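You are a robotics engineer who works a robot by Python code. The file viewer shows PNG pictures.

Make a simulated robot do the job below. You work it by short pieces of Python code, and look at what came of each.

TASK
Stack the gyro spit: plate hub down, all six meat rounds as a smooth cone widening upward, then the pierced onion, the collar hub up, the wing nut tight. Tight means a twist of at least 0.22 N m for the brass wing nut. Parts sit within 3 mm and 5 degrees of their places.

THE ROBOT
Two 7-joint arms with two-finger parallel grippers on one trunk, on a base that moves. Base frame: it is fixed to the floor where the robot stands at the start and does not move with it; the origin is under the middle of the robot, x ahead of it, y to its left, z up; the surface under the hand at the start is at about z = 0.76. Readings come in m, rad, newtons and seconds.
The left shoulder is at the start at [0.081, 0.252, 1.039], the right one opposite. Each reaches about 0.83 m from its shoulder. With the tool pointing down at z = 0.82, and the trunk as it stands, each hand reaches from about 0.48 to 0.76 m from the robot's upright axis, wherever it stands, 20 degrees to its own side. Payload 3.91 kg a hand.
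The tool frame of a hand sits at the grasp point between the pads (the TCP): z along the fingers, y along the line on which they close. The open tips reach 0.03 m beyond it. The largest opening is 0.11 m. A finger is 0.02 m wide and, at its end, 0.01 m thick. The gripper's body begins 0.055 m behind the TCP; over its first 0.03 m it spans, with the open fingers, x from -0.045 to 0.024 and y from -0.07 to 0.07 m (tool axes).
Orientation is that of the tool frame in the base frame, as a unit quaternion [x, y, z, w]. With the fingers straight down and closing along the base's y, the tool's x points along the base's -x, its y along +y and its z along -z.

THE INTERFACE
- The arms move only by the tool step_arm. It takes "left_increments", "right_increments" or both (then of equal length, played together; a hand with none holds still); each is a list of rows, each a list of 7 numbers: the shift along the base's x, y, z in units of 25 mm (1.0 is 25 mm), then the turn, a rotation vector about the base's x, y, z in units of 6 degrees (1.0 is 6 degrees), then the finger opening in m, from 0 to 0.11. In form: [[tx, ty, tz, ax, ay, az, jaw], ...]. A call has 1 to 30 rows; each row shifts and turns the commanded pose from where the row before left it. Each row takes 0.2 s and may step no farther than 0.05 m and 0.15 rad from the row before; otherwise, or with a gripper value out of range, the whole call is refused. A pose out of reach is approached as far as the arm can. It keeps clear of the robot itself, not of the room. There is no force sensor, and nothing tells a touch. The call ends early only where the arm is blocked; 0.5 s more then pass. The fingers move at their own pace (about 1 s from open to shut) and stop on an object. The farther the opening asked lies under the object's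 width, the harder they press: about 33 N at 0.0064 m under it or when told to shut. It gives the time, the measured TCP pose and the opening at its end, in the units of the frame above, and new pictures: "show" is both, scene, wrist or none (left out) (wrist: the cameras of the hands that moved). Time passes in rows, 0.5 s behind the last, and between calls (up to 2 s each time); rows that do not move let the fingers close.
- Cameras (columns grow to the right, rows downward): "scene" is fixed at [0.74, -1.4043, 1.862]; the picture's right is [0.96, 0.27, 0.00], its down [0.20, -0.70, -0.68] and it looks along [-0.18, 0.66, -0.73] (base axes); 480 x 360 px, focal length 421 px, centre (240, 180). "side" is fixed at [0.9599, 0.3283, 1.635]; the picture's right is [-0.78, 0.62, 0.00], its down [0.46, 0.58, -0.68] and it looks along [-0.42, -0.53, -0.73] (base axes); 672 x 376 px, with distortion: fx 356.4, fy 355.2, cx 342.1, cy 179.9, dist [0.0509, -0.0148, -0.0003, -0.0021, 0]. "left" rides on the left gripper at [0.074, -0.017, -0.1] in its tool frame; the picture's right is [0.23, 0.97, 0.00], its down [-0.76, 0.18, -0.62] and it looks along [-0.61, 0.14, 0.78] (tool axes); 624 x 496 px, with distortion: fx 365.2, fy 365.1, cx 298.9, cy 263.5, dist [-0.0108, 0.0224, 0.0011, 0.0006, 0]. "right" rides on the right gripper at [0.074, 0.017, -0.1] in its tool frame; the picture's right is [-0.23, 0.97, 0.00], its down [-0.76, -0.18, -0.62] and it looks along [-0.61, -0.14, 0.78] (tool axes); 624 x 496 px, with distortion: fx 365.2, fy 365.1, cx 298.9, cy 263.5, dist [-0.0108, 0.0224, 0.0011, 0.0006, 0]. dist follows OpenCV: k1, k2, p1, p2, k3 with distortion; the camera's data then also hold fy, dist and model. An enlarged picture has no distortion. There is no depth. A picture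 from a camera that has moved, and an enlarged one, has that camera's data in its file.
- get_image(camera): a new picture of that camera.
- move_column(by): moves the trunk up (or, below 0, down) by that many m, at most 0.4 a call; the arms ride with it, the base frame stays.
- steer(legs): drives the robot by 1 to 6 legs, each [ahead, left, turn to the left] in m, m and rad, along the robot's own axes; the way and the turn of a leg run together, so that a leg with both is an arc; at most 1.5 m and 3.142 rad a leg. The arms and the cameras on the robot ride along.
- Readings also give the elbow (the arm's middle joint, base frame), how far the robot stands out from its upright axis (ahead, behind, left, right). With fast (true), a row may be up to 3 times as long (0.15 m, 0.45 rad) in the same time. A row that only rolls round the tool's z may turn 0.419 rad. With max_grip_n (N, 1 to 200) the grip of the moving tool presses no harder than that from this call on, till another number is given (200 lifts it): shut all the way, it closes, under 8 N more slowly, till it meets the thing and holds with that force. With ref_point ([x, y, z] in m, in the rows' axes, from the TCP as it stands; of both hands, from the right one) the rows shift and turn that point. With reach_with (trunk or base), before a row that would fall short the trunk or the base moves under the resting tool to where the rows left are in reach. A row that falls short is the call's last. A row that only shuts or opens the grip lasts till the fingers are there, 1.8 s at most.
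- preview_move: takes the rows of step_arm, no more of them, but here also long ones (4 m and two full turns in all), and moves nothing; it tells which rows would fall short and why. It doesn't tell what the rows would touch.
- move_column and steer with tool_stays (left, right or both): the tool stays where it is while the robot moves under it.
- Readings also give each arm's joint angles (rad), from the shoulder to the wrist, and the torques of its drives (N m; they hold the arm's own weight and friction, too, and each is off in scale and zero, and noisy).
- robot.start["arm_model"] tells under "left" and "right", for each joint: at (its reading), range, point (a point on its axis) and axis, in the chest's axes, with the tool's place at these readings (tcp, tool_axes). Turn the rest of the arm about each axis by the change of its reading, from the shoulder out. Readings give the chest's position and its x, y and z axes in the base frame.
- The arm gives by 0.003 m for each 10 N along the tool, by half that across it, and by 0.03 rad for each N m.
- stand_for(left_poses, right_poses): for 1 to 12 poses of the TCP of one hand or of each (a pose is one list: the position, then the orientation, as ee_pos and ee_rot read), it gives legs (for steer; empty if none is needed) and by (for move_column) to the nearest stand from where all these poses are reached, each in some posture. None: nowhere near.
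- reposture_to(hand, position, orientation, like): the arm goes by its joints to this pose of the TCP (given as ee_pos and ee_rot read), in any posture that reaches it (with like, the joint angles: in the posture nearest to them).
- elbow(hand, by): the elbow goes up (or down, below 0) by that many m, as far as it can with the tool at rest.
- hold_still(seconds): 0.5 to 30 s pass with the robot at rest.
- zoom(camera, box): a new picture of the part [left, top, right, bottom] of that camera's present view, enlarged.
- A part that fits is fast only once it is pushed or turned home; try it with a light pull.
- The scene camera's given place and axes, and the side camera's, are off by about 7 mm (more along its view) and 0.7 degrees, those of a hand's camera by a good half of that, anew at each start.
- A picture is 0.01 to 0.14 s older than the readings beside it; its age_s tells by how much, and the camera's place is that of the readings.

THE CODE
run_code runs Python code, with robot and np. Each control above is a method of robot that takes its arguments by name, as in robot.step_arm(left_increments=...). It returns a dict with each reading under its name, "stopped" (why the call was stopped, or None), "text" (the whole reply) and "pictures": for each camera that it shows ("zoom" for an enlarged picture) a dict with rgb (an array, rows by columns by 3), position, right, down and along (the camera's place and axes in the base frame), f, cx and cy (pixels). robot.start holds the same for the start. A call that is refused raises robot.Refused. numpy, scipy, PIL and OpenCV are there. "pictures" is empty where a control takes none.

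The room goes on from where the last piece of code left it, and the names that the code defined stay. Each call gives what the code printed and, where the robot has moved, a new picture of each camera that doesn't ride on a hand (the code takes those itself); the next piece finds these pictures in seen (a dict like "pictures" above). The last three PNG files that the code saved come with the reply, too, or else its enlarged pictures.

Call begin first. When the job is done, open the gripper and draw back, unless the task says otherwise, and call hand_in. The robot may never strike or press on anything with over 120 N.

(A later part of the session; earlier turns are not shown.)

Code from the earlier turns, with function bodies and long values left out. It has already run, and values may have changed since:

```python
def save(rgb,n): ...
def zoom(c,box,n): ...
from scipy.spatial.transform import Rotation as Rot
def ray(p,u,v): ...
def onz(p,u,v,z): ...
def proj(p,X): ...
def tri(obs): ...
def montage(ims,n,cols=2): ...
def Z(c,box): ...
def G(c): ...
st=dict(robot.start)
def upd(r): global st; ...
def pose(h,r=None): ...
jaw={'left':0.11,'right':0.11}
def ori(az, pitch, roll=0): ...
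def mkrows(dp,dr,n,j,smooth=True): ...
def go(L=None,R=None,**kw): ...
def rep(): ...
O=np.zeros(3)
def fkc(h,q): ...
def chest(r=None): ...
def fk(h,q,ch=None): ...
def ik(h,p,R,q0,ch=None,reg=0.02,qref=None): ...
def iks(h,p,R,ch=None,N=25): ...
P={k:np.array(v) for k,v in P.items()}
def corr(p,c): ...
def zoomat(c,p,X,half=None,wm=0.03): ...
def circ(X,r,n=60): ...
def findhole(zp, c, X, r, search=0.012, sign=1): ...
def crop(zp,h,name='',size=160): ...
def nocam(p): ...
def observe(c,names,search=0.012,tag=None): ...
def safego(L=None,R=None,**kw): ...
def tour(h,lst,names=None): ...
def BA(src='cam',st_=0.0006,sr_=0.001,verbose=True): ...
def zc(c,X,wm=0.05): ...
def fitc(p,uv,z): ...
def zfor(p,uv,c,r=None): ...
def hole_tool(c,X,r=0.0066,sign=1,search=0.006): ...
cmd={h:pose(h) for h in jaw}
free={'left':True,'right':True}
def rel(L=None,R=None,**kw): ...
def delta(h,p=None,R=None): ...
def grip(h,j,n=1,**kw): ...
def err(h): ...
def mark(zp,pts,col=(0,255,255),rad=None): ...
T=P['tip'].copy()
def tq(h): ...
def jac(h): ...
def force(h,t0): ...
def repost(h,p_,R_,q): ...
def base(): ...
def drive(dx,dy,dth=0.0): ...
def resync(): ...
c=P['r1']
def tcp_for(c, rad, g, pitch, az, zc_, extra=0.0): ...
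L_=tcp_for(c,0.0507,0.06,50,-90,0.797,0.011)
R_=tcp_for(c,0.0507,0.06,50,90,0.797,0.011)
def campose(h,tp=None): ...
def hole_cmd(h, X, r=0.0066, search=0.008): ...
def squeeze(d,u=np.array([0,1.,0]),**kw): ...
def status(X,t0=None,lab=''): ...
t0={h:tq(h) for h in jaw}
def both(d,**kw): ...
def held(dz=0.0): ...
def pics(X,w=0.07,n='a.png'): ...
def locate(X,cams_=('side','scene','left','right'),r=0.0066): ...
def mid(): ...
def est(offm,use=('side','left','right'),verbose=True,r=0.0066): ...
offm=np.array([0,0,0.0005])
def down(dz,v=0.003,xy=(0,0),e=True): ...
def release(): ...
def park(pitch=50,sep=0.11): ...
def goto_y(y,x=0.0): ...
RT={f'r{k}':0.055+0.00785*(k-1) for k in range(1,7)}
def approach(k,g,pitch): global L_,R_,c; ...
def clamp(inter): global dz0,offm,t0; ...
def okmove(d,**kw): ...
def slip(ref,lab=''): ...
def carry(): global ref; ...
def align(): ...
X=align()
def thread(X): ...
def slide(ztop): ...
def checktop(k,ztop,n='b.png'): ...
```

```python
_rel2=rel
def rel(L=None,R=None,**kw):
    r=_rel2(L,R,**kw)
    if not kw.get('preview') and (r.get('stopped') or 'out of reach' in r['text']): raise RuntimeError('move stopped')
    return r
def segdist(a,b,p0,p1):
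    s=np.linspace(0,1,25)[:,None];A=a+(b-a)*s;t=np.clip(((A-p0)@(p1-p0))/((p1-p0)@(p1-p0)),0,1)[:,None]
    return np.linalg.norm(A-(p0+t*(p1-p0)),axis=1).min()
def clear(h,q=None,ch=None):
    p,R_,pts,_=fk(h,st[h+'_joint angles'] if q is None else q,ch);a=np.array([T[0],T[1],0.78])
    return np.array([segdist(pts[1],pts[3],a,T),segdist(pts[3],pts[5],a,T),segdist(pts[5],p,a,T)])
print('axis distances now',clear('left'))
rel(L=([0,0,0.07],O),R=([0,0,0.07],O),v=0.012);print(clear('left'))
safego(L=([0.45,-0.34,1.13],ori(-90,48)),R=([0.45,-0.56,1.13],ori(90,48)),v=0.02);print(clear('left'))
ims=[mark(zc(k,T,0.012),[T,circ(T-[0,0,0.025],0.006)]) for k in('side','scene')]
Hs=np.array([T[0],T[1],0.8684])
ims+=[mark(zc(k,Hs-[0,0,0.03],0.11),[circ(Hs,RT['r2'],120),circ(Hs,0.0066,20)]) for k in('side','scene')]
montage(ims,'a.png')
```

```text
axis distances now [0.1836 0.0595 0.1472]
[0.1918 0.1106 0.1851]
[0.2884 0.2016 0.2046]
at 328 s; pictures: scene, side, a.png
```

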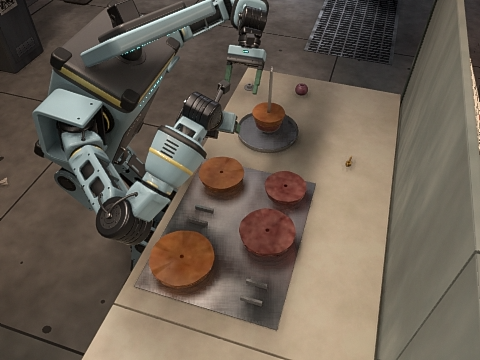

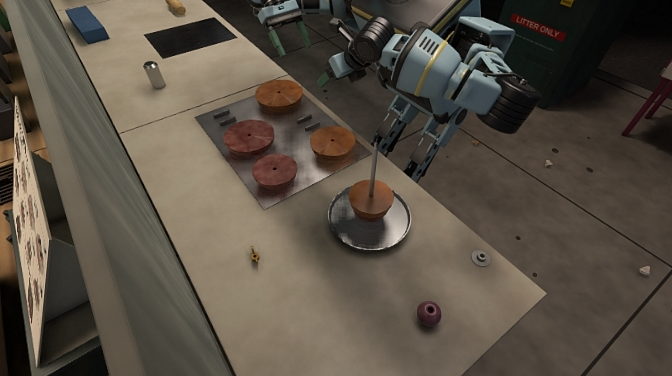

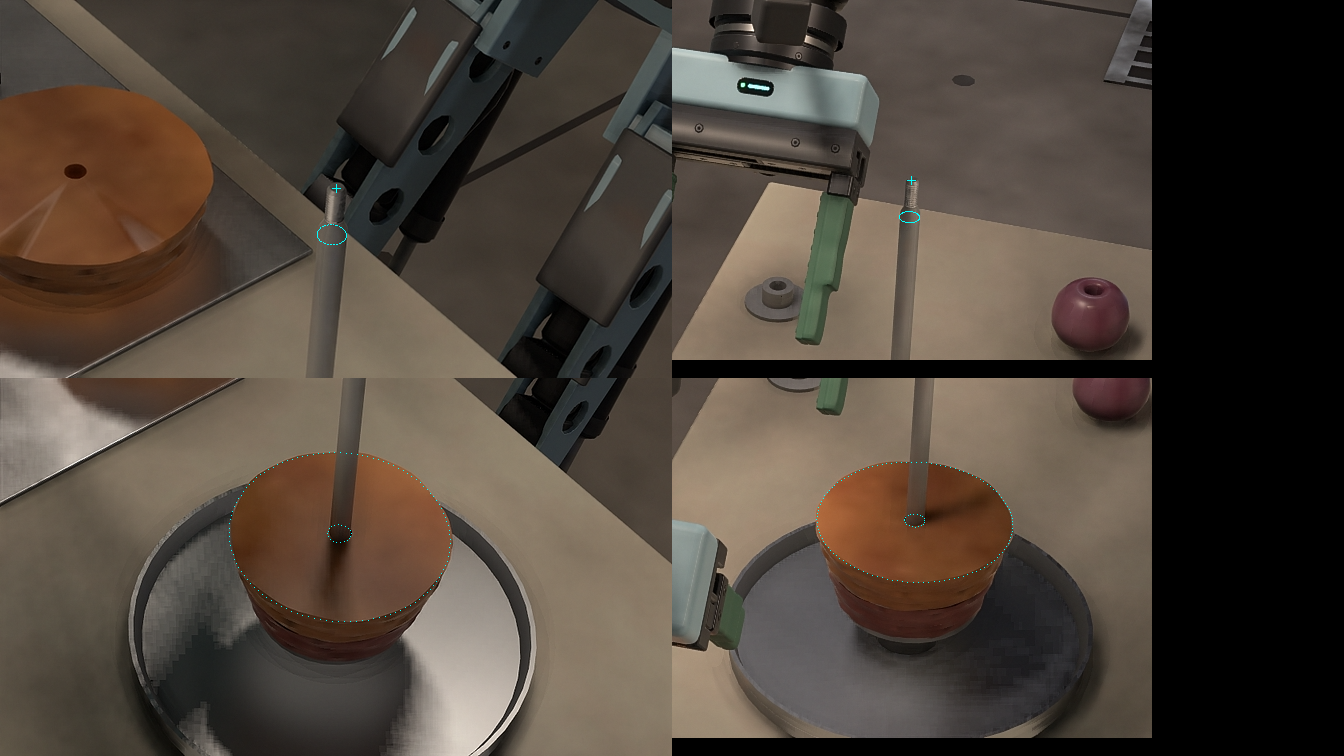

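```python
def chest_at(x,y,th):
    c0,C0=chest();b=base();Rz=Rot.from_euler('z',th-b[2]).as_matrix()
    return Rz@(c0-[b[0],b[1],0])+[x,y,0],Rz@C0
def sim(h,way,q=None,ch=None,p0=None,n=6):
    q=np.array(st[h+'_joint angles']) if q is None else q
    p,M,_,_=fk(h,q,ch);R0=Rot.from_matrix(M);out=[]
    for p1,R1 in way:
        rv=(R1*R0.inv()).as_rotvec()
        for s in np.linspace(0,1,n+1)[1:]:
            q,e,m=ik(h,p+(np.array(p1)-p)*s,Rot.from_rotvec(rv*s)*R0,q,ch,qref=q,reg=0.03);out.append((clear(h,q,ch).min(),e,m))
        p,R0=np.array(p1),R1
    out=np.array(out);return out[:,0].min(),out[:,1].max(),out[:,2].min(),q
for k,g,pit in(('r3',0.08,48),('r4',0.085,45),('r5',0.09,42)):
  for (x,y,th,az) in [(0.02,-0.44,0,0),(0.02,-0.55,0,0),(0.02,-0.62,0,0),(0.02,-0.62,0.25,14),(0.02,-0.68,0.3,17),(0.02,-0.6,0.1,20),(-0.05,-0.5,0,0)]:
    ch=chest_at(x,y,th);res=[]
    for h,a in(('left',-90),('right',90)):
        X=tcp_for(P[k],RT[k]-0.004,g,pit,a+az,0.797,0.011)
        r_=sim(h,[(X[0]+[0,0,0.2],X[1]),X],ch=ch,n=4);res.append(np.round(r_[:3],3))
    print(k,(x,y,th,az),*res)
```

```text
r3 (0.02, -0.44, 0, 0) [0.003 0.    0.629] [0.417 0.    0.576]
r3 (0.02, -0.55, 0, 0) [0.032 0.    0.626] [0.424 0.    0.599]
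r3 (0.02, -0.62, 0, 0) [0.058 0.    0.591] [0.424 0.001 0.421]
r3 (0.02, -0.62, 0.25, 14) [0.077 0.    0.655] [0.429 0.    0.576]
r3 (0.02, -0.68, 0.3, 17) [0.096 0.001 0.672] [0.429 0.001 0.577]
r3 (0.02, -0.6, 0.1, 20) [0.068 0.    0.585] [0.429 0.055 0.157]
r3 (-0.05, -0.5, 0, 0) [0.061 0.002 0.306] [0.424 0.017 0.174]
r4 (0.02, -0.44, 0, 0) [0.117 0.    0.223] [0.419 0.    0.215]
r4 (0.02, -0.55, 0, 0) [0.121 0.    0.273] [0.419 0.    0.307]
r4 (0.02, -0.62, 0, 0) [0.121 0.    0.35 ] [0.419 0.    0.393]
r4 (0.02, -0.62, 0.25, 14) [0.173 0.    0.373] [0.411 0.    0.384]
r4 (0.02, -0.68, 0.3, 17) [0.185 0.    0.446] [0.409 0.    0.463]
r4 (0.02, -0.6, 0.1, 20) [0.197 0.    0.131] [0.407 0.    0.487]
r4 (-0.05, -0.5, 0, 0) [0.121 0.    0.465] [0.419 0.    0.475]
r5 (0.02, -0.44, 0, 0) [0.084 0.    0.509] [0.477 0.    0.385]
r5 (0.02, -0.55, 0, 0) [0.109 0.    0.611] [0.559 0.    0.549]
r5 (0.02, -0.62, 0, 0) [0.137 0.    0.606] [0.612 0.    0.592]
r5 (0.02, -0.62, 0.25, 14) [0.176 0.    0.599] [0.528 0.    0.477]
r5 (0.02, -0.68, 0.3, 17) [0.206 0.    0.603] [0.556 0.    0.505]
r5 (0.02, -0.6, 0.1, 20) [0.148 0.    0.547] [0.562 0.001 0.296]
r5 (-0.05, -0.5, 0, 0) [0.152 0.011 0.187] [0.525 0.002 0.306]
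at 328 s; pictures: none, as the robot has not moved
```

```python
k,g,pit='r3',0.08,50
for (x,y,th,az) in [(0.02,-0.72,0.4,23),(0.02,-0.74,0.45,26),(0.02,-0.76,0.5,29),(0.02,-0.8,0.5,29),(0.02,-0.8,0.55,32),(0.02,-0.72,0.45,33),(0.02,-0.76,0.5,35),(0.02,-0.76,0.4,23)]:
    ch=chest_at(x,y,th);res=[]
    for h,a in(('left',-90),('right',90)):
        X=tcp_for(P[k],RT[k]-0.004,g,pit,a+az,0.797,0.011)
        r_=sim(h,[(X[0]+[0,0,0.2],X[1]),X],ch=ch,n=4);res.append(np.round(r_[:3],3));res.append(r_[3].round(2))
    print(k,(x,y,th,az),*res)
z_=Z('scene',[20,60,260,300]);save(z_['rgb'],'a.png')
```

```text
r3 (0.02, -0.72, 0.4, 23) [0.116 0.001 0.539] [ 1.79  0.24 -1.51  0.57 -1.    1.18 -1.46] [0.429 0.001 0.53 ] [ 1.68  0.16 -1.11  0.56 -1.42  1.26 -1.37]
r3 (0.02, -0.74, 0.45, 26) [0.123 0.001 0.355] [ 1.79  0.13 -1.5   0.39 -0.99  1.22 -1.52] [0.429 0.001 0.367] [ 1.72  0.11 -1.09  0.4  -1.4   1.29 -1.48]
r3 (0.02, -0.76, 0.5, 29) [0.127 0.046 0.158] [ 1.8   0.01 -1.49  0.19 -0.98  1.25 -1.58] [0.429 0.035 0.161] [ 1.76  0.05 -1.07  0.2  -1.38  1.32 -1.61]
r3 (0.02, -0.8, 0.5, 29) [0.129 0.168 0.152] [ 1.8   0.06 -1.49  0.19 -0.97  1.25 -1.62] [0.429 0.189 0.153] [ 1.77 -0.01 -1.09  0.19 -1.39  1.24 -1.56]
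r3 (0.02, -0.8, 0.55, 32) [0.134 0.181 0.152] [ 1.8   0.   -1.49  0.19 -0.98  1.21 -1.58] [0.429 0.177 0.153] [ 1.77  0.04 -1.08  0.19 -1.38  1.28 -1.61]
r3 (0.02, -0.72, 0.45, 33) [0.13  0.001 0.666] [ 1.78  0.31 -1.56  0.85 -1.07  0.97 -1.17] [0.428 0.09  0.153] [ 1.77  0.04 -1.09  0.19 -1.37  1.38 -1.7 ]
r3 (0.02, -0.76, 0.5, 35) [0.136 0.001 0.589] [ 1.79  0.21 -1.53  0.62 -1.03  1.06 -1.3 ] [0.428 0.193 0.153] [ 1.77  0.04 -1.1   0.19 -1.37  1.34 -1.68]
r3 (0.02, -0.76, 0.4, 23) [0.122 0.023 0.168] [ 1.8   0.12 -1.48  0.2  -0.96  1.32 -1.67] [0.429 0.059 0.156] [ 1.76 -0.06 -1.09  0.19 -1.4   1.24 -1.52]
at 328 s; pictures: a.png
```

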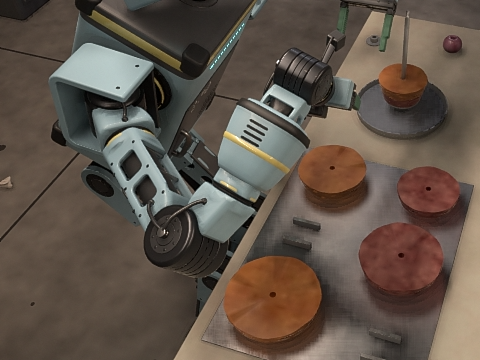

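```python
def axis_u():
    u=cmd['left'][0]-cmd['right'][0];u[2]=0;return u/np.linalg.norm(u)
def squeeze(d,**kw):
    u=axis_u();return rel(L=(-u*d,O),R=(u*d,O),**kw)
def guard(lim=0.088):
    cl=[clear(h)[:2].min() for h in jaw]
    if min(cl)<lim: raise RuntimeError(f'clearance {cl}')
    return np.round(cl,3)
def goto_pose(x,y,th):
    b=base()
    if abs(th)<abs(b[2])-0.1: drive(0,0,th-b[2]);b=base()
    d=Rot.from_euler('z',-b[2]).apply([x-b[0],y-b[1],0])
    if abs(th-b[2])>0.1: drive(d[0],d[1],0);drive(0,0,th-base()[2])
    else: drive(d[0],d[1],th-b[2])
def stepgo(L,R,step=0.04,v=0.015):
    t=go(L=L,R=R,preview=True)['text']
    if 'every row' not in t: raise RuntimeError(t)
    n=int(np.ceil(max(np.linalg.norm(L[0]-cmd['left'][0]),np.linalg.norm(R[0]-cmd['right'][0]))/step))
    for i in range(n):
        dl,dr=delta('left',*L),delta('right',*R);k=1/(n-i)
        rel((dl[0]*k,dl[1]*k),(dr[0]*k,dr[1]*k),v=v);g_=guard()
    print('clear',g_)
def approach(k,g,pitch,az=0):
    global c,L_,R_
    c=P[k];rad=RT[k]-0.004;grip('both',g)
    L_=tcp_for(c,rad,g,pitch,-90+az,0.797,0.011);R_=tcp_for(c,rad,g,pitch,90+az,0.797,0.011)
    up=lambda X,d:(X[0]+[0,0,d],X[1])
    stepgo(up(L_,0.15),up(R_,0.15));stepgo(up(L_,0.04),up(R_,0.04),0.03,0.01)
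    for h in jaw:
        zp,hh=hole_tool(h,c,search=0.01);q=corr(zp,h);e=onz(q,*hh['uv'],0.8132)-c;print(h,(e*1000).round(1),hh['inl'])
        if np.linalg.norm(e)>0.004: raise RuntimeError('round not where expected')
    stepgo(L_,R_,0.02,0.005)
    print(err('left'),err('right'));rep();return True
for h in jaw: free[h]=True
safego(L=([0.43,-0.33,1.15],ori(-90,50)),R=([0.43,-0.55,1.15],ori(90,50)))
goto_pose(0.025,-0.69,0.35);print(guard())
approach('r3',0.08,49,20);pics(c,0.1)
```

```text
base [ 0.0268 -0.6863 -0.003 ] (array([ 0.4, -0.2, -0.4]), array([-0.31, -0.13, -0.05])) (array([-0.4,  0.2, -0.2]), array([ 0.16, -0.04,  0.05]))
base [ 0.0281 -0.6908  0.348 ] (array([ 0.8, -0.1, -0.7]), array([-0.19, -0.11,  0.03])) (array([-0.8,  0.1,  0.3]), array([ 0.21,  0.  , -0.03]))
[0.34  0.679]
clear [0.111 0.557]
clear [0.104 0.554]
left [0.  1.2 0. ] 1.0
right [ 0.1 -0.7  0. ] 1.0
clear [0.106 0.552]
(array([-0.9, -0. ,  0.7]), array([-0.01, -0.08,  0.17])) (array([-0.2,  0. ,  2.8]), array([-0.1 ,  0.24, -0.12]))
left [ 0.6022 -0.3517  0.8139] z [ 0.228 -0.616 -0.754] x [ 0.26  -0.708  0.657] gap 0.0793 q [1.784, 0.382, -1.552, 0.822, -0.979, 1.093, -1.377] tq [25.03, 1.78, 8.71, -0.48, 0.46, 0.04, 0.06] el [0.2622, -0.232, 1.0335]
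right [ 0.6658 -0.5238  0.8166] z [-0.227  0.615 -0.755] x [-0.253  0.711  0.656] gap 0.0798 q [1.628, 0.225, -1.098, 0.773, -1.447, 1.229, -1.248] tq [17.5, 0.0, 3.91, 2.31, -0.33, 0.19, -0.16] el [0.4794, -0.842, 0.9943]
t 353.2 base [0.028, -0.6907, 0.348] chest [0.0729, -0.6696, 1.131] [0.713, 0.297, 0.413, 0.379]
at 353 s; pictures: scene, side, a.png
```

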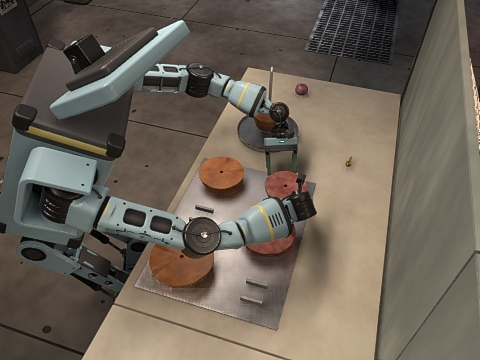

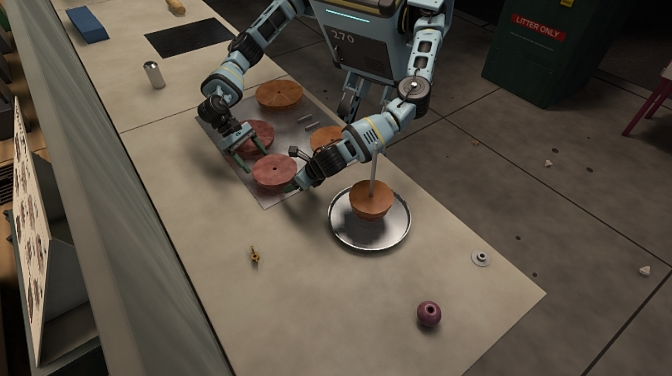

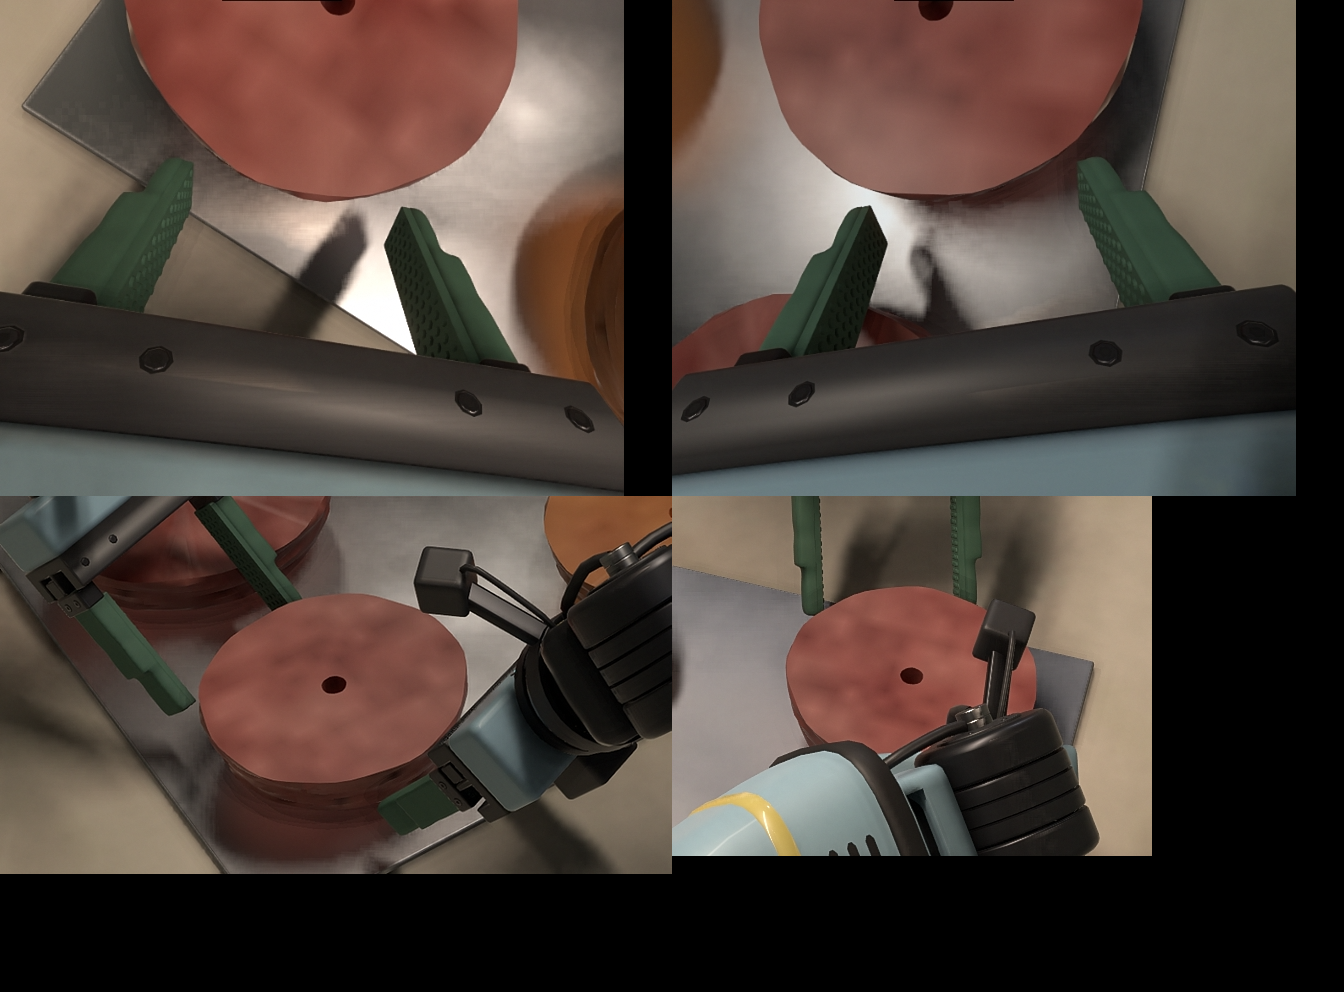

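```python
free['left']=free['right']=False
cmd['right']=(cmd['right'][0]-[0,0,0.0005],cmd['right'][1])
squeeze(0.006,n=4);print(err('left'),err('right'),tq('right'))
for k in('r5','r3'):
    for cam in('side','scene'):
        zp,hh=hole_tool(cam,P[k]);print(k,cam,((onz(corr(zp,cam),*hh['uv'],0.8132)-P[k])*1000).round(1),hh['inl'])
save(zc('side',np.array([0.63,-0.55,0.81]),0.06)['rgb'],'a.png')
```

```text
(array([-0.5, -1.6, -0. ]), array([-0.1 , -0.02,  0.13])) (array([-1.5, -0.5,  0.5]), array([-0.2 , -0.05,  0.14])) [19.1  -0.77  5.3   3.9   0.41 -0.23 -0.02]
r5 side [-5.5 -5.7 -0.1] 0.23333333333333334
r5 scene [ 2.6 -2.9 -0.1] 0.3
r3 side [-0.  0.  0.] 0.9333333333333333
r3 scene [-0.1 -0.1  0. ] 0.9333333333333333
at 354 s; pictures: scene, side, a.png
```

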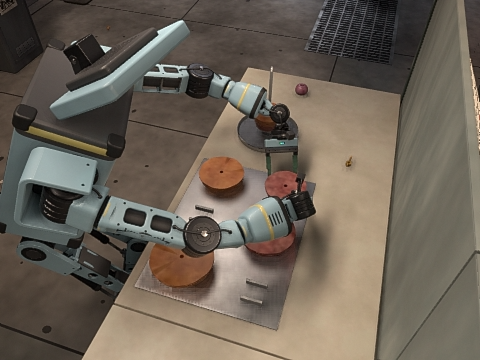

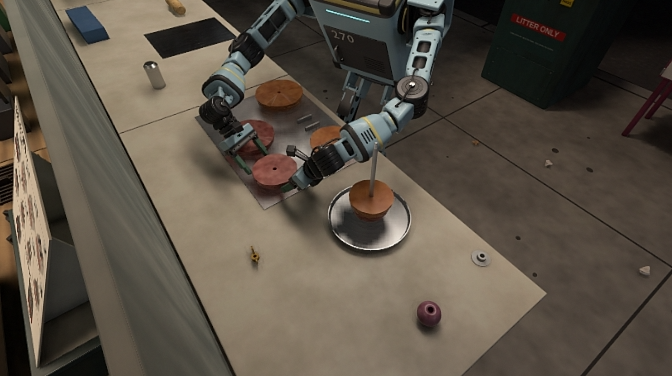

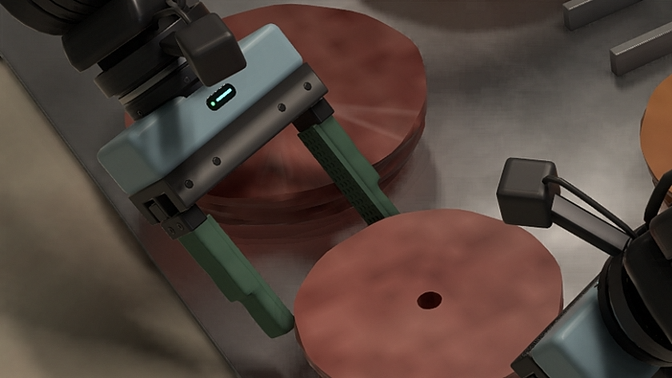

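```python
def clamp(inter,first=0.007):
    global t0,offm,dz0
    free['left']=free['right']=False
    squeeze(first,n=4);t0={h:tq(h) for h in jaw};status(c,t0,'4')
    squeeze(0.005,n=4);status(c,t0,'-1')
    squeeze(0.003,n=3);status(c,t0,'-4');m=[mid()];dd=[pose('left')[0][2]-pose('right')[0][2]]
    squeeze(inter-0.004,n=4);status(c,t0,f'-{inter*1000}');m.append(mid());dd.append(pose('left')[0][2]-pose('right')[0][2])
    offm=np.array([0,0,0.8132-np.mean(m,0)[2]]);dz0=np.mean(dd);print('offm',offm,'dz0',dz0,'mid-c',np.mean(m,0)-c)
    for dz in (0.004,0.008):
        both([0,0,dz],v=0.002);status(held(),t0,'up')
clamp(0.008,0.001);print(guard());pics(held(),0.09)
```

```text
4 | l hole-tcp [ 27.9 -78.5  -0.1] r13.15 err [1.4 0.2 0.8] F [-0. -0. -0.] g0.0793 | r hole-tcp [-28.9  80.1  -0.1] r13.18 err [ 0.6 -0.6  0.8] F [-0. -0. -0.] g0.0798
-1 | l hole-tcp [ 27.  -75.5  -0.1] r13.14 err [0.8 0.6 0.7] F [-0.5  2.1 -0.2] g0.0798 | r hole-tcp [-27.3  76.3  -0.1] r13.14 err [-0.6 -0.9  0.1] F [ 0.3 -1.7 -0.4] g0.0799
-4 | l hole-tcp [ 27.  -75.7  -0.1] r13.14 err [0.2 3.2 0.2] F [-1.9  5.3 -0.8] g0.0801 | r hole-tcp [-26.7  76.1  -0.1] r13.16 err [ 0.4 -3.5  0.4] F [ 1.2 -5.7 -1.6] g0.0805
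-8.0 | l hole-tcp [ 27.  -75.8  -0.1] r13.06 err [-1.   8.1 -0.3] F [-5.8 10.6 -1.7] g0.08 | r hole-tcp [-27.   76.3  -0.1] r13.21 err [ 3.1 -6.5  0. ] F [  4.1 -10.5  -0.9] g0.0805
offm [ 0.      0.     -0.0001] dz0 -0.00035000000000001696 mid-c [0.0005 0.0003 0.0002]
up | l hole-tcp [ 27.  -75.7   0. ] r13.07 err [-0.7  7.1 -1.5] F [-5.2 10.3 -2.9] g0.0801 | r hole-tcp [-27.   76.3  -0. ] r13.14 err [ 2.1 -5.5 -2.3] F [ 3.7 -9.7 -3.4] g0.0805
up | l hole-tcp [ 27.  -75.8   0. ] r12.84 err [ 0.9  6.3 -1.1] F [-6.1 10.1 -4.2] g0.0801 | r hole-tcp [-26.9  76.3  -0. ] r12.92 err [ 3.1 -6.3 -2.6] F [  4.1 -10.2  -2.8] g0.0806
[0.118 0.538]
at 361 s; pictures: scene, side, a.png
```

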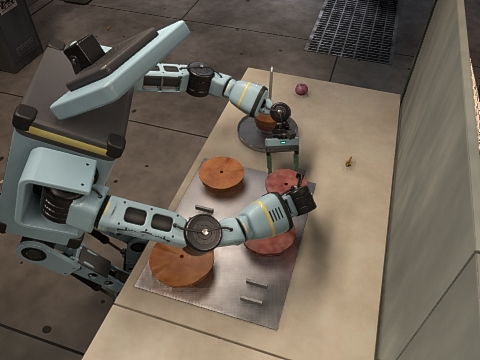

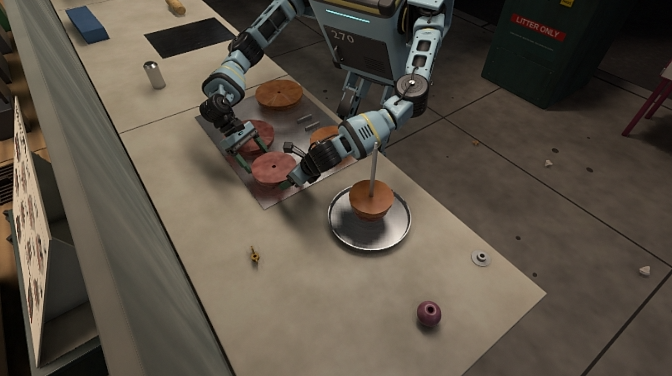

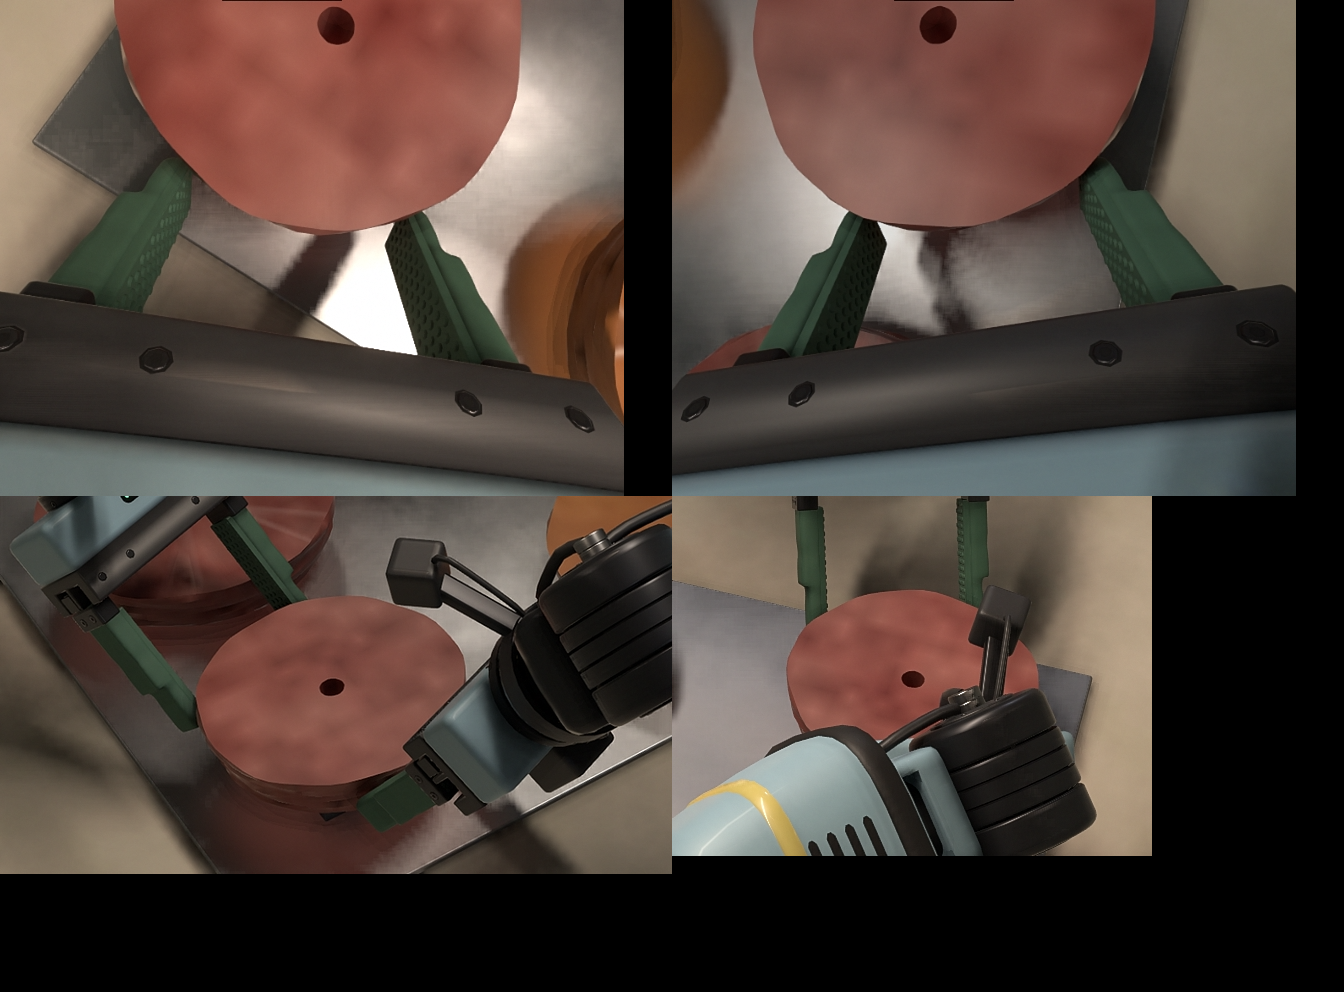

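```python
def slip(ref,lab=''):
    out=[]
    for h in jaw:
        Xh,hh,q=hole_cmd(h,held());out.append(np.linalg.norm((Xh-cmd[h][0])[:2]) if Xh is not None else np.nan)
    out=np.array(out)
    if ref is not None:
        print(lab,'slip mm',((out-ref)*1000).round(1),'err',err('left')[0],err('right')[0],'clear',guard())
        if np.nanmax(np.abs(out-ref))>0.0025: raise RuntimeError('slip')
    return out
def carry(ahead=0.44):
    global ref
    ref=slip(None);b=base();goal=np.array([b[0]+ahead*np.cos(b[2]),b[1]+ahead*np.sin(b[2]),1.127])
    okmove([0,0,0.05],v=0.008);slip(ref,'a')
    for k in (1/3,1/2,1):
        okmove((goal-held())*k,v=0.01);slip(ref,'b')
    if abs(b[2])>0.1: drive(0,0,-b[2]);slip(ref,'turn')
    goto_y(base()[1]+T[1]-held()[1],0.005);slip(ref,'d')
    d=T-mid();d[2]=0;okmove(d,v=0.01);slip(ref,'e')
carry();X=align();pics(held(-0.02),0.08)
```

```text
a slip mm [-0.2  0.1] err [ 0.3  6.9 -0.5] [ 2.9 -6.3 -3. ] clear [0.114 0.538]
b slip mm [ 0.2 -0.1] err [-0.1  6.6 -1.7] [ 3.6 -6.  -1.8] clear [0.149 0.553]
b slip mm [ 0.  -0.1] err [ 0.9  7.  -0.2] [ 4.3 -5.6 -0.5] clear [0.225 0.586]
b slip mm [ 0.1 -0.2] err [-0.2  6.3 -0.5] [ 3.  -5.9 -0. ] clear [0.31  0.636]
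base [ 0.0291 -0.6911  0.007 ] (array([ 0.9,  5.9, -0.3]), array([0.88, 0.08, 0.32])) (array([-0.9, -5.9, -0.2]), array([-1.34,  0.05, -0.32]))
turn slip mm [ 0.1 -0.1] err [ 0.9  5.9 -0.3] [-0.9 -5.9 -0.2] clear [0.234 0.792]
base [ 0.003  -0.1234  0.003 ] (array([0.8, 5.3, 0.3]), array([0.88, 0.08, 0.32])) (array([-0.8, -5.3,  0.7]), array([-1.34,  0.05, -0.32]))
d slip mm [ 0.1 -0.2] err [0.8 5.3 0.3] [-0.8 -5.3  0.7] clear [0.295 0.294]
e slip mm [ 0.4 -0.5] err [ 0.6  6.3 -0.9] [-1.5 -6.   0.5] clear [0.289 0.288]
  tcp [-0.5  0.2 61.1] side [-0.1 -0.3] left [0.7 0.5] right [1.2 0.5] => [ 0.2  0.1 61.2] dzLR -1.4 sep 157.6
  tcp [ 0.7  0.4 46.9] side [-0.1 -0.7] left [ 1.1 -0.4] right [ 1.  -0.4] => [ 0.6 -0.  47.3] dzLR -0.9 sep 158.7
  tcp [-0.5  1.  42.2] side [-1.  -0.6] left [0.4 0.6] right [0.8 0. ] => [-0.1  0.4 42.7] dzLR 1.1 sep 157.4
  tcp [-0.8  0.3 36.6] side [-0.9 -1.7] left [ 0.4 -2.1] right [ 0.1 -1. ] => [-0.3 -0.8 37.1] dzLR 0.5 sep 156.9
at 401 s; pictures: scene, side, a.png
```

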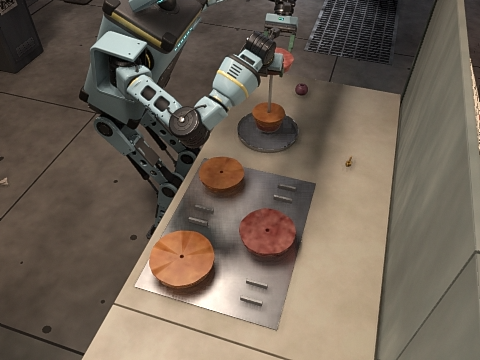

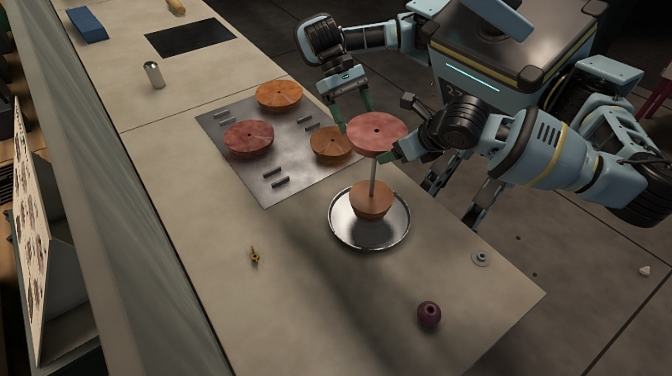

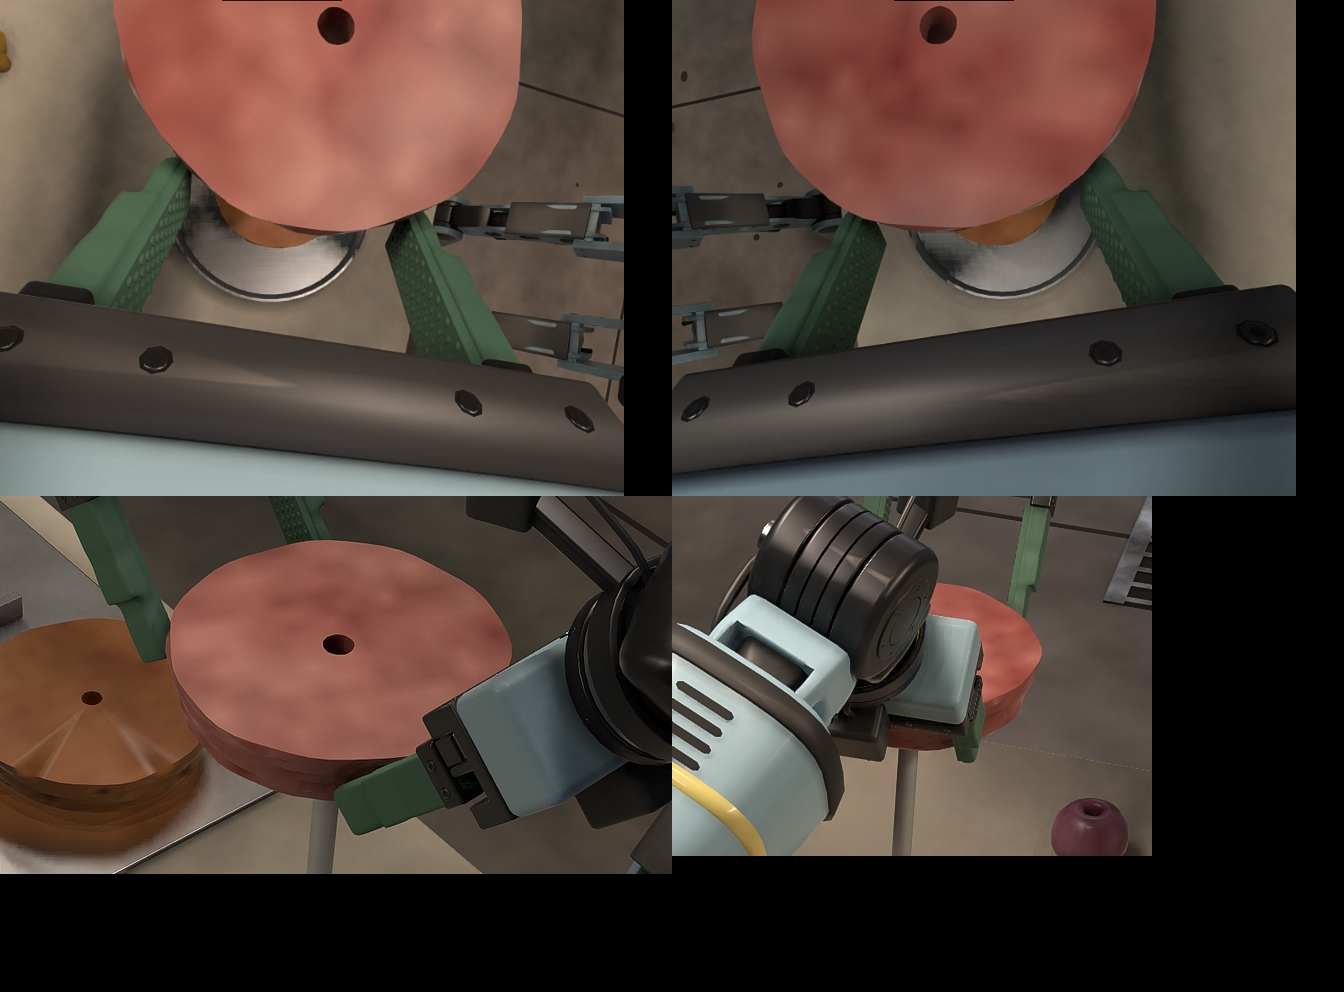

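```python
def slide(ztop):
    e0=mid()[2]-held()[2]
    goal=ztop-offm[2]+0.011
    steps=[0.012,0.02]
    while mid()[2]-goal>0.002:
        dz=min(steps.pop(0) if steps else 0.045,mid()[2]-goal)
        t=both([0,0,-dz],preview=True)['text']
        if 'every row' not in t: raise RuntimeError(t)
        r=down(dz,v=0.006)
        if r['stopped'] or (mid()[2]-held()[2])-e0>0.003: raise RuntimeError('halt')
    t1={h:tq(h) for h in jaw}
    for dz in (0.004,0.003,0.002,0.002,0.002,0.002,0.002,0.002):
        r=down(dz,v=0.002);F=force('left',t1['left'])+force('right',t1['right']);top=(mid()+offm);print('   cum',F,'top',top.round(4))
        if r['stopped'] or F[2]>8 or top[2]<ztop-0.0005: break
thread(X);slide(0.8984)
for k in('r4','r5','r6'):
    for cam in('side','scene'):
        zp,hh=hole_tool(cam,P[k]);print(k,cam,((onz(corr(zp,cam),*hh['uv'],0.8132)-P[k])*1000).round(1),hh['inl'])
pics(held(-0.02),0.09)
```

```text
z 1.0968 dF [ 0.4 -0.4  0.4] err [0.3 6.4 0.1] [-0.6 -7.   0. ]
  tcp [-0.5 -0.3 31.1] side [-1.1 -1.5] left [ 0.3 -2.3] right [-0.3 -0.7] => [-0.4 -0.9 31.6] dzLR 0.1 sep 158.7
z 1.0908 dF [ 0.  -0.2 -0.8] err [0.5 6.2 0.5] [-1.2 -5.2 -0.2]
  tcp [-0.6  0.9 25.2] side [ 0.3 -0.2] left [-0.7  0.8] right [1.7 0. ] => [ 0.2  0.2 25.2] dzLR 0.7 sep 156.6
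z 1.0838 dF [ 0.  -0.2  1. ] err [ 0.8  6.7 -0.4] [-0.5 -5.7 -0.5]
  tcp [-0.2  0.8 17.6] side [-0.6 -1.1] left [0.2 0.4] right [0.1 0.1] => [ 0.  -0.  18.1] dzLR 0.1 sep 157.6
z 1.0768 dF [ 0.8  0.  -0.8] err [1.5 6.7 0.9] [-1.2 -6.1  0.8]
  tcp [-0.2  0.6 11.9] side [-0.  -0.2] left [1.9 0.1] right [0.8 0.8] => [ 0.5  0.3 12.2] dzLR 0.1 sep 158.0
z 1.0708 dF [ 0.4 -0.5  0.1] err [0.8 7.3 0.2] [-1.7 -5.9  0.4]
  tcp [-1.   0.8  5.4] side [-0.2 -0.1] left [ 0.7 -0.6] right [ 0.7 -0. ] => [-0.1  0.2  5.5] dzLR -0.2 sep 158.5
z 1.0648 dF [-0.3  0.8  0.9] err [0.3 7.3 0.3] [-1.8 -5.6 -0.7]
  tcp [-1.2  0.9 -1.1] side [-0.5 -0.4] left [ 0.8 -0.8] right [ 0.6 -1.3] => [-0.3 -0.1 -1.1] dzLR 1.0 sep 158.1
z 1.0528 dF [ 0.4  0.  -0.1] err [ 0.3  6.4 -1. ] [ 1.  -6.1 -0.7]
z 1.0328 dF [ 1.3 -0.9 -1.1] err [ 2.1  7.  -0.6] [-1.5 -6.1 -1.4]
z 0.9878 dF [ 1.  -0.9 -0.3] err [ 0.3  6.2 -1.4] [-0.2 -5.9  1.4]
z 0.9428 dF [1.7 0.9 0. ] err [ 1.7  7.  -0.3] [-0.5 -5.6 -1.3]
z 0.9103 dF [ 2.9 -0.4 -1.2] err [ 0.3  7.4 -0.4] [-0.7 -6.9 -1.2]
z 0.9063 dF [ 0.   0.3 -0.2] err [ 0.7  7.  -0.2] [-2.7 -5.4 -1.5]
   cum [ 0.   0.3 -0.2] top [ 0.5    -0.1264  0.9053]
z 0.9033 dF [ 0.6  0.7 -0.3] err [ 1.6  6.8 -1.3] [-1.2 -6.  -0.3]
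   cum [ 0.7  1.  -0.5] top [ 0.5012 -0.1268  0.9024]
z 0.9013 dF [-0.1 -1.6 -0.3] err [ 0.2  6.1 -1.2] [-1.8 -6.1 -0.7]
   cum [ 0.5 -0.6 -0.8] top [ 0.5002 -0.1272  0.9002]
z 0.8993 dF [-1.   1.1  0.8] err [ 1.3  7.4 -0.1] [-0.2 -7.  -0.4]
   cum [-0.4  0.5 -0.1] top [ 0.5015 -0.127   0.8989]
z 0.8973 dF [0.2 0.2 5.1] err [1.7 7.1 1.5] [ 0.1 -7.4  1.4]
   cum [-0.2  0.8  5. ] top [ 0.5018 -0.1274  0.8986]
z 0.8953 dF [ 2.  -1.8 -3.4] err [ 1.   6.7 -0.1] [-1.3 -6.  -1. ]
   cum [ 1.8 -1.1  1.6] top [ 0.5008 -0.1269  0.8946]
r4 side [10.7  2.5  0.1] 0.3333333333333333
r4 scene [-0.   0.3  0.1] 0.9166666666666666
r5 side [ 0.1 -0.3 -0.1] 0.85
r5 scene [ 0.1 -0.1 -0.1] 0.9833333333333333
r6 side [-0.1 -0.4 -0.3] 0.8166666666666667
r6 scene [-0.1  0.2 -0.3] 1.0
at 423 s; pictures: scene, side, a.png
```

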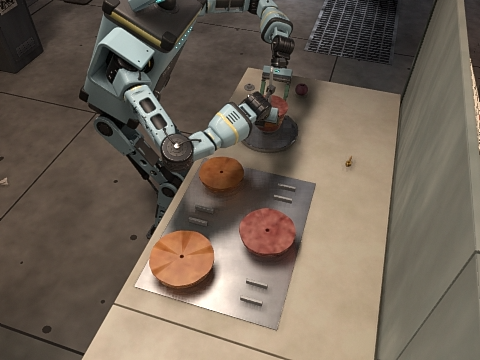

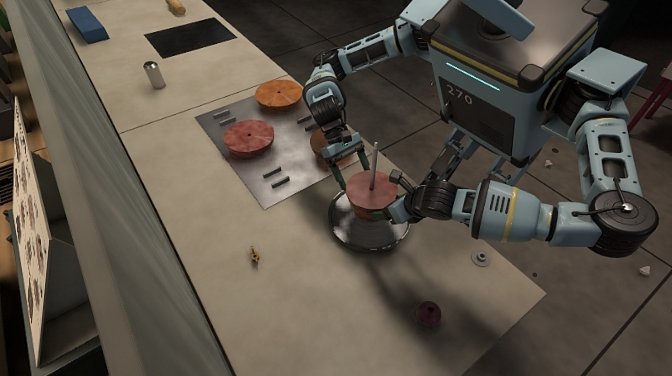

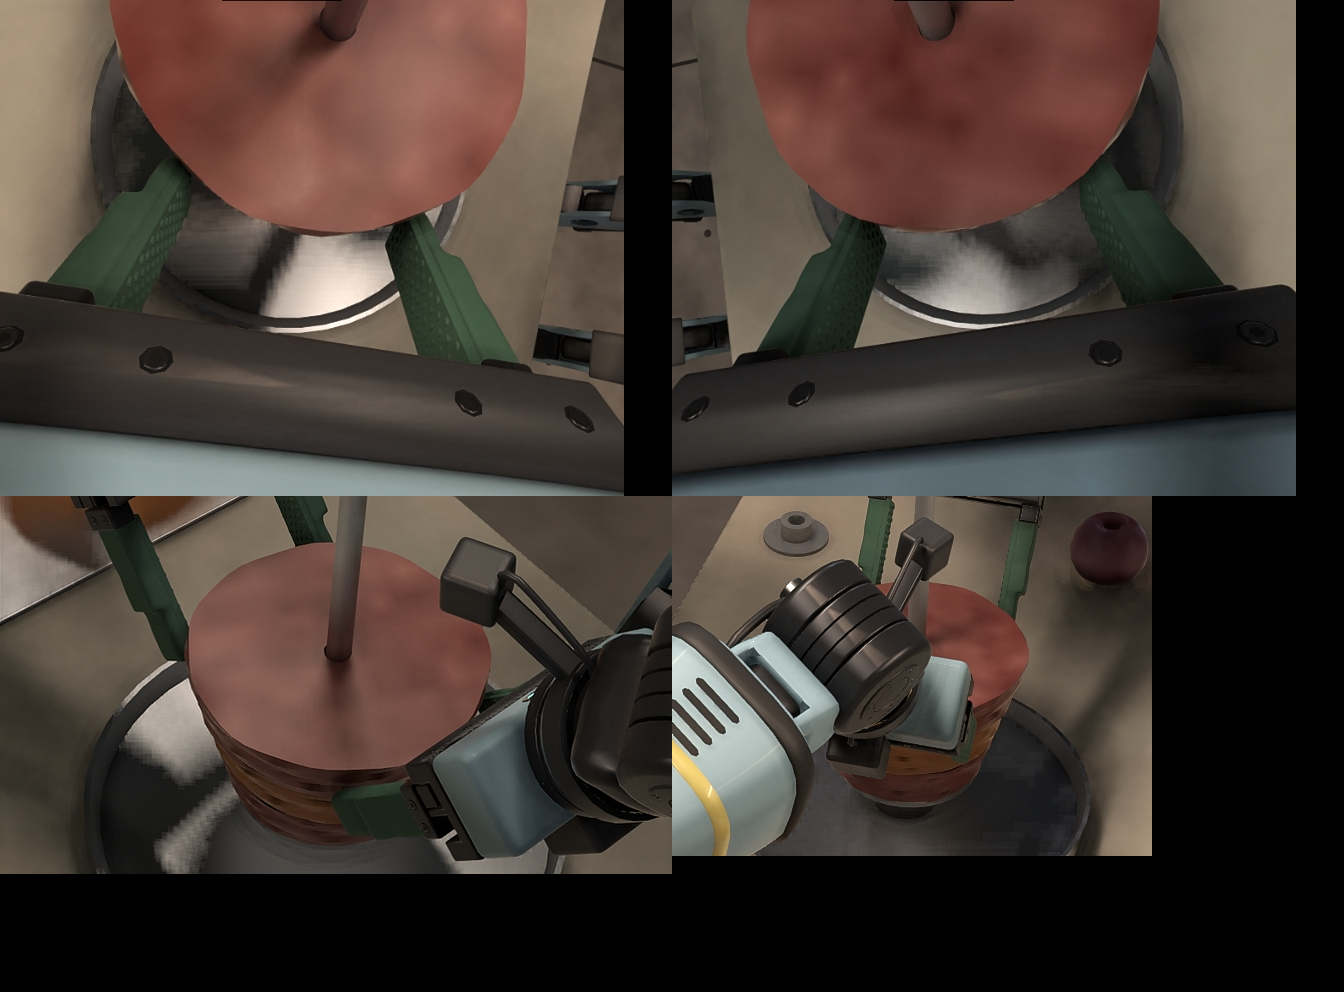

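```python
release();park(45,0.125)
for k,g,pit,cands in(('r4',0.095,42,[(0.0,-0.50,0.2,12),(0.0,-0.55,0.3,17),(-0.03,-0.55,0.27,16)]),('r5',0.105,38,[(0.02,-0.64,0,0),(0.02,-0.75,0.19,11),(0.02,-0.72,0.1,6)]),('r6',0.11,35,[(-0.03,-0.80,0,0),(-0.06,-0.80,0,0)])):
  for (x,y,th,az) in cands:
    ch=chest_at(x,y,th);res=[]
    for h,a in(('left',-90),('right',90)):
        X=tcp_for(P[k],RT[k]-0.004,g,pit,a+az,0.797,0.011)
        r_=sim(h,[(X[0]+[0,0,0.2],X[1]),X],ch=ch,n=4);res.append(np.round(r_[:3],3));res.append(r_[3].round(2))
    print(k,(x,y,th,az),*res)
checktop('r3',0.8984)
```

```text
r4 (0.0, -0.5, 0.2, 12) [0.164 0.    0.295] [ 1.72  0.89 -1.73  2.06 -1.51  0.54 -0.63] [0.41  0.    0.307] [ 1.18  0.9  -1.06  2.04 -1.59  0.92 -0.77]
r4 (0.0, -0.55, 0.3, 17) [0.184 0.    0.345] [ 1.71  0.89 -1.7   2.01 -1.42  0.57 -0.74] [0.406 0.    0.337] [ 1.2   0.87 -1.07  2.02 -1.6   0.92 -0.75]
r4 (-0.03, -0.55, 0.27, 16) [0.18  0.    0.428] [ 1.7   0.87 -1.66  1.91 -1.33  0.61 -0.83] [0.407 0.    0.432] [ 1.24  0.81 -1.06  1.9  -1.55  0.97 -0.82]
r5 (0.02, -0.64, 0, 0) [0.143 0.    0.58 ] [ 1.65  0.59 -1.43  1.21 -0.97  0.95 -1.34] [0.625 0.    0.574] [ 1.41  0.49 -0.97  1.21 -1.36  1.16 -1.21]
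r5 (0.02, -0.75, 0.19, 11) [0.213 0.    0.59 ] [ 1.65  0.55 -1.42  1.15 -0.96  0.97 -1.35] [0.627 0.    0.584] [ 1.43  0.47 -0.96  1.14 -1.35  1.18 -1.25]
r5 (0.02, -0.72, 0.1, 6) [0.191 0.    0.585] [ 1.65  0.61 -1.42  1.18 -0.94  0.98 -1.38] [0.627 0.    0.58 ] [ 1.43  0.44 -0.98  1.17 -1.37  1.15 -1.21]
r6 (-0.03, -0.8, 0, 0) [0.311 0.    0.361] [ 1.58  0.97 -1.59  1.95 -1.14  0.57 -1.1 ] [0.792 0.    0.359] [ 1.11  0.87 -0.99  1.95 -1.45  0.87 -0.95]
r6 (-0.06, -0.8, 0, 0) [0.328 0.    0.436] [ 1.58  0.92 -1.55  1.84 -1.08  0.63 -1.15] [0.792 0.    0.432] [ 1.15  0.81 -0.97  1.84 -1.41  0.93 -1.  ]
at 431 s; pictures: scene, side, b.png
```

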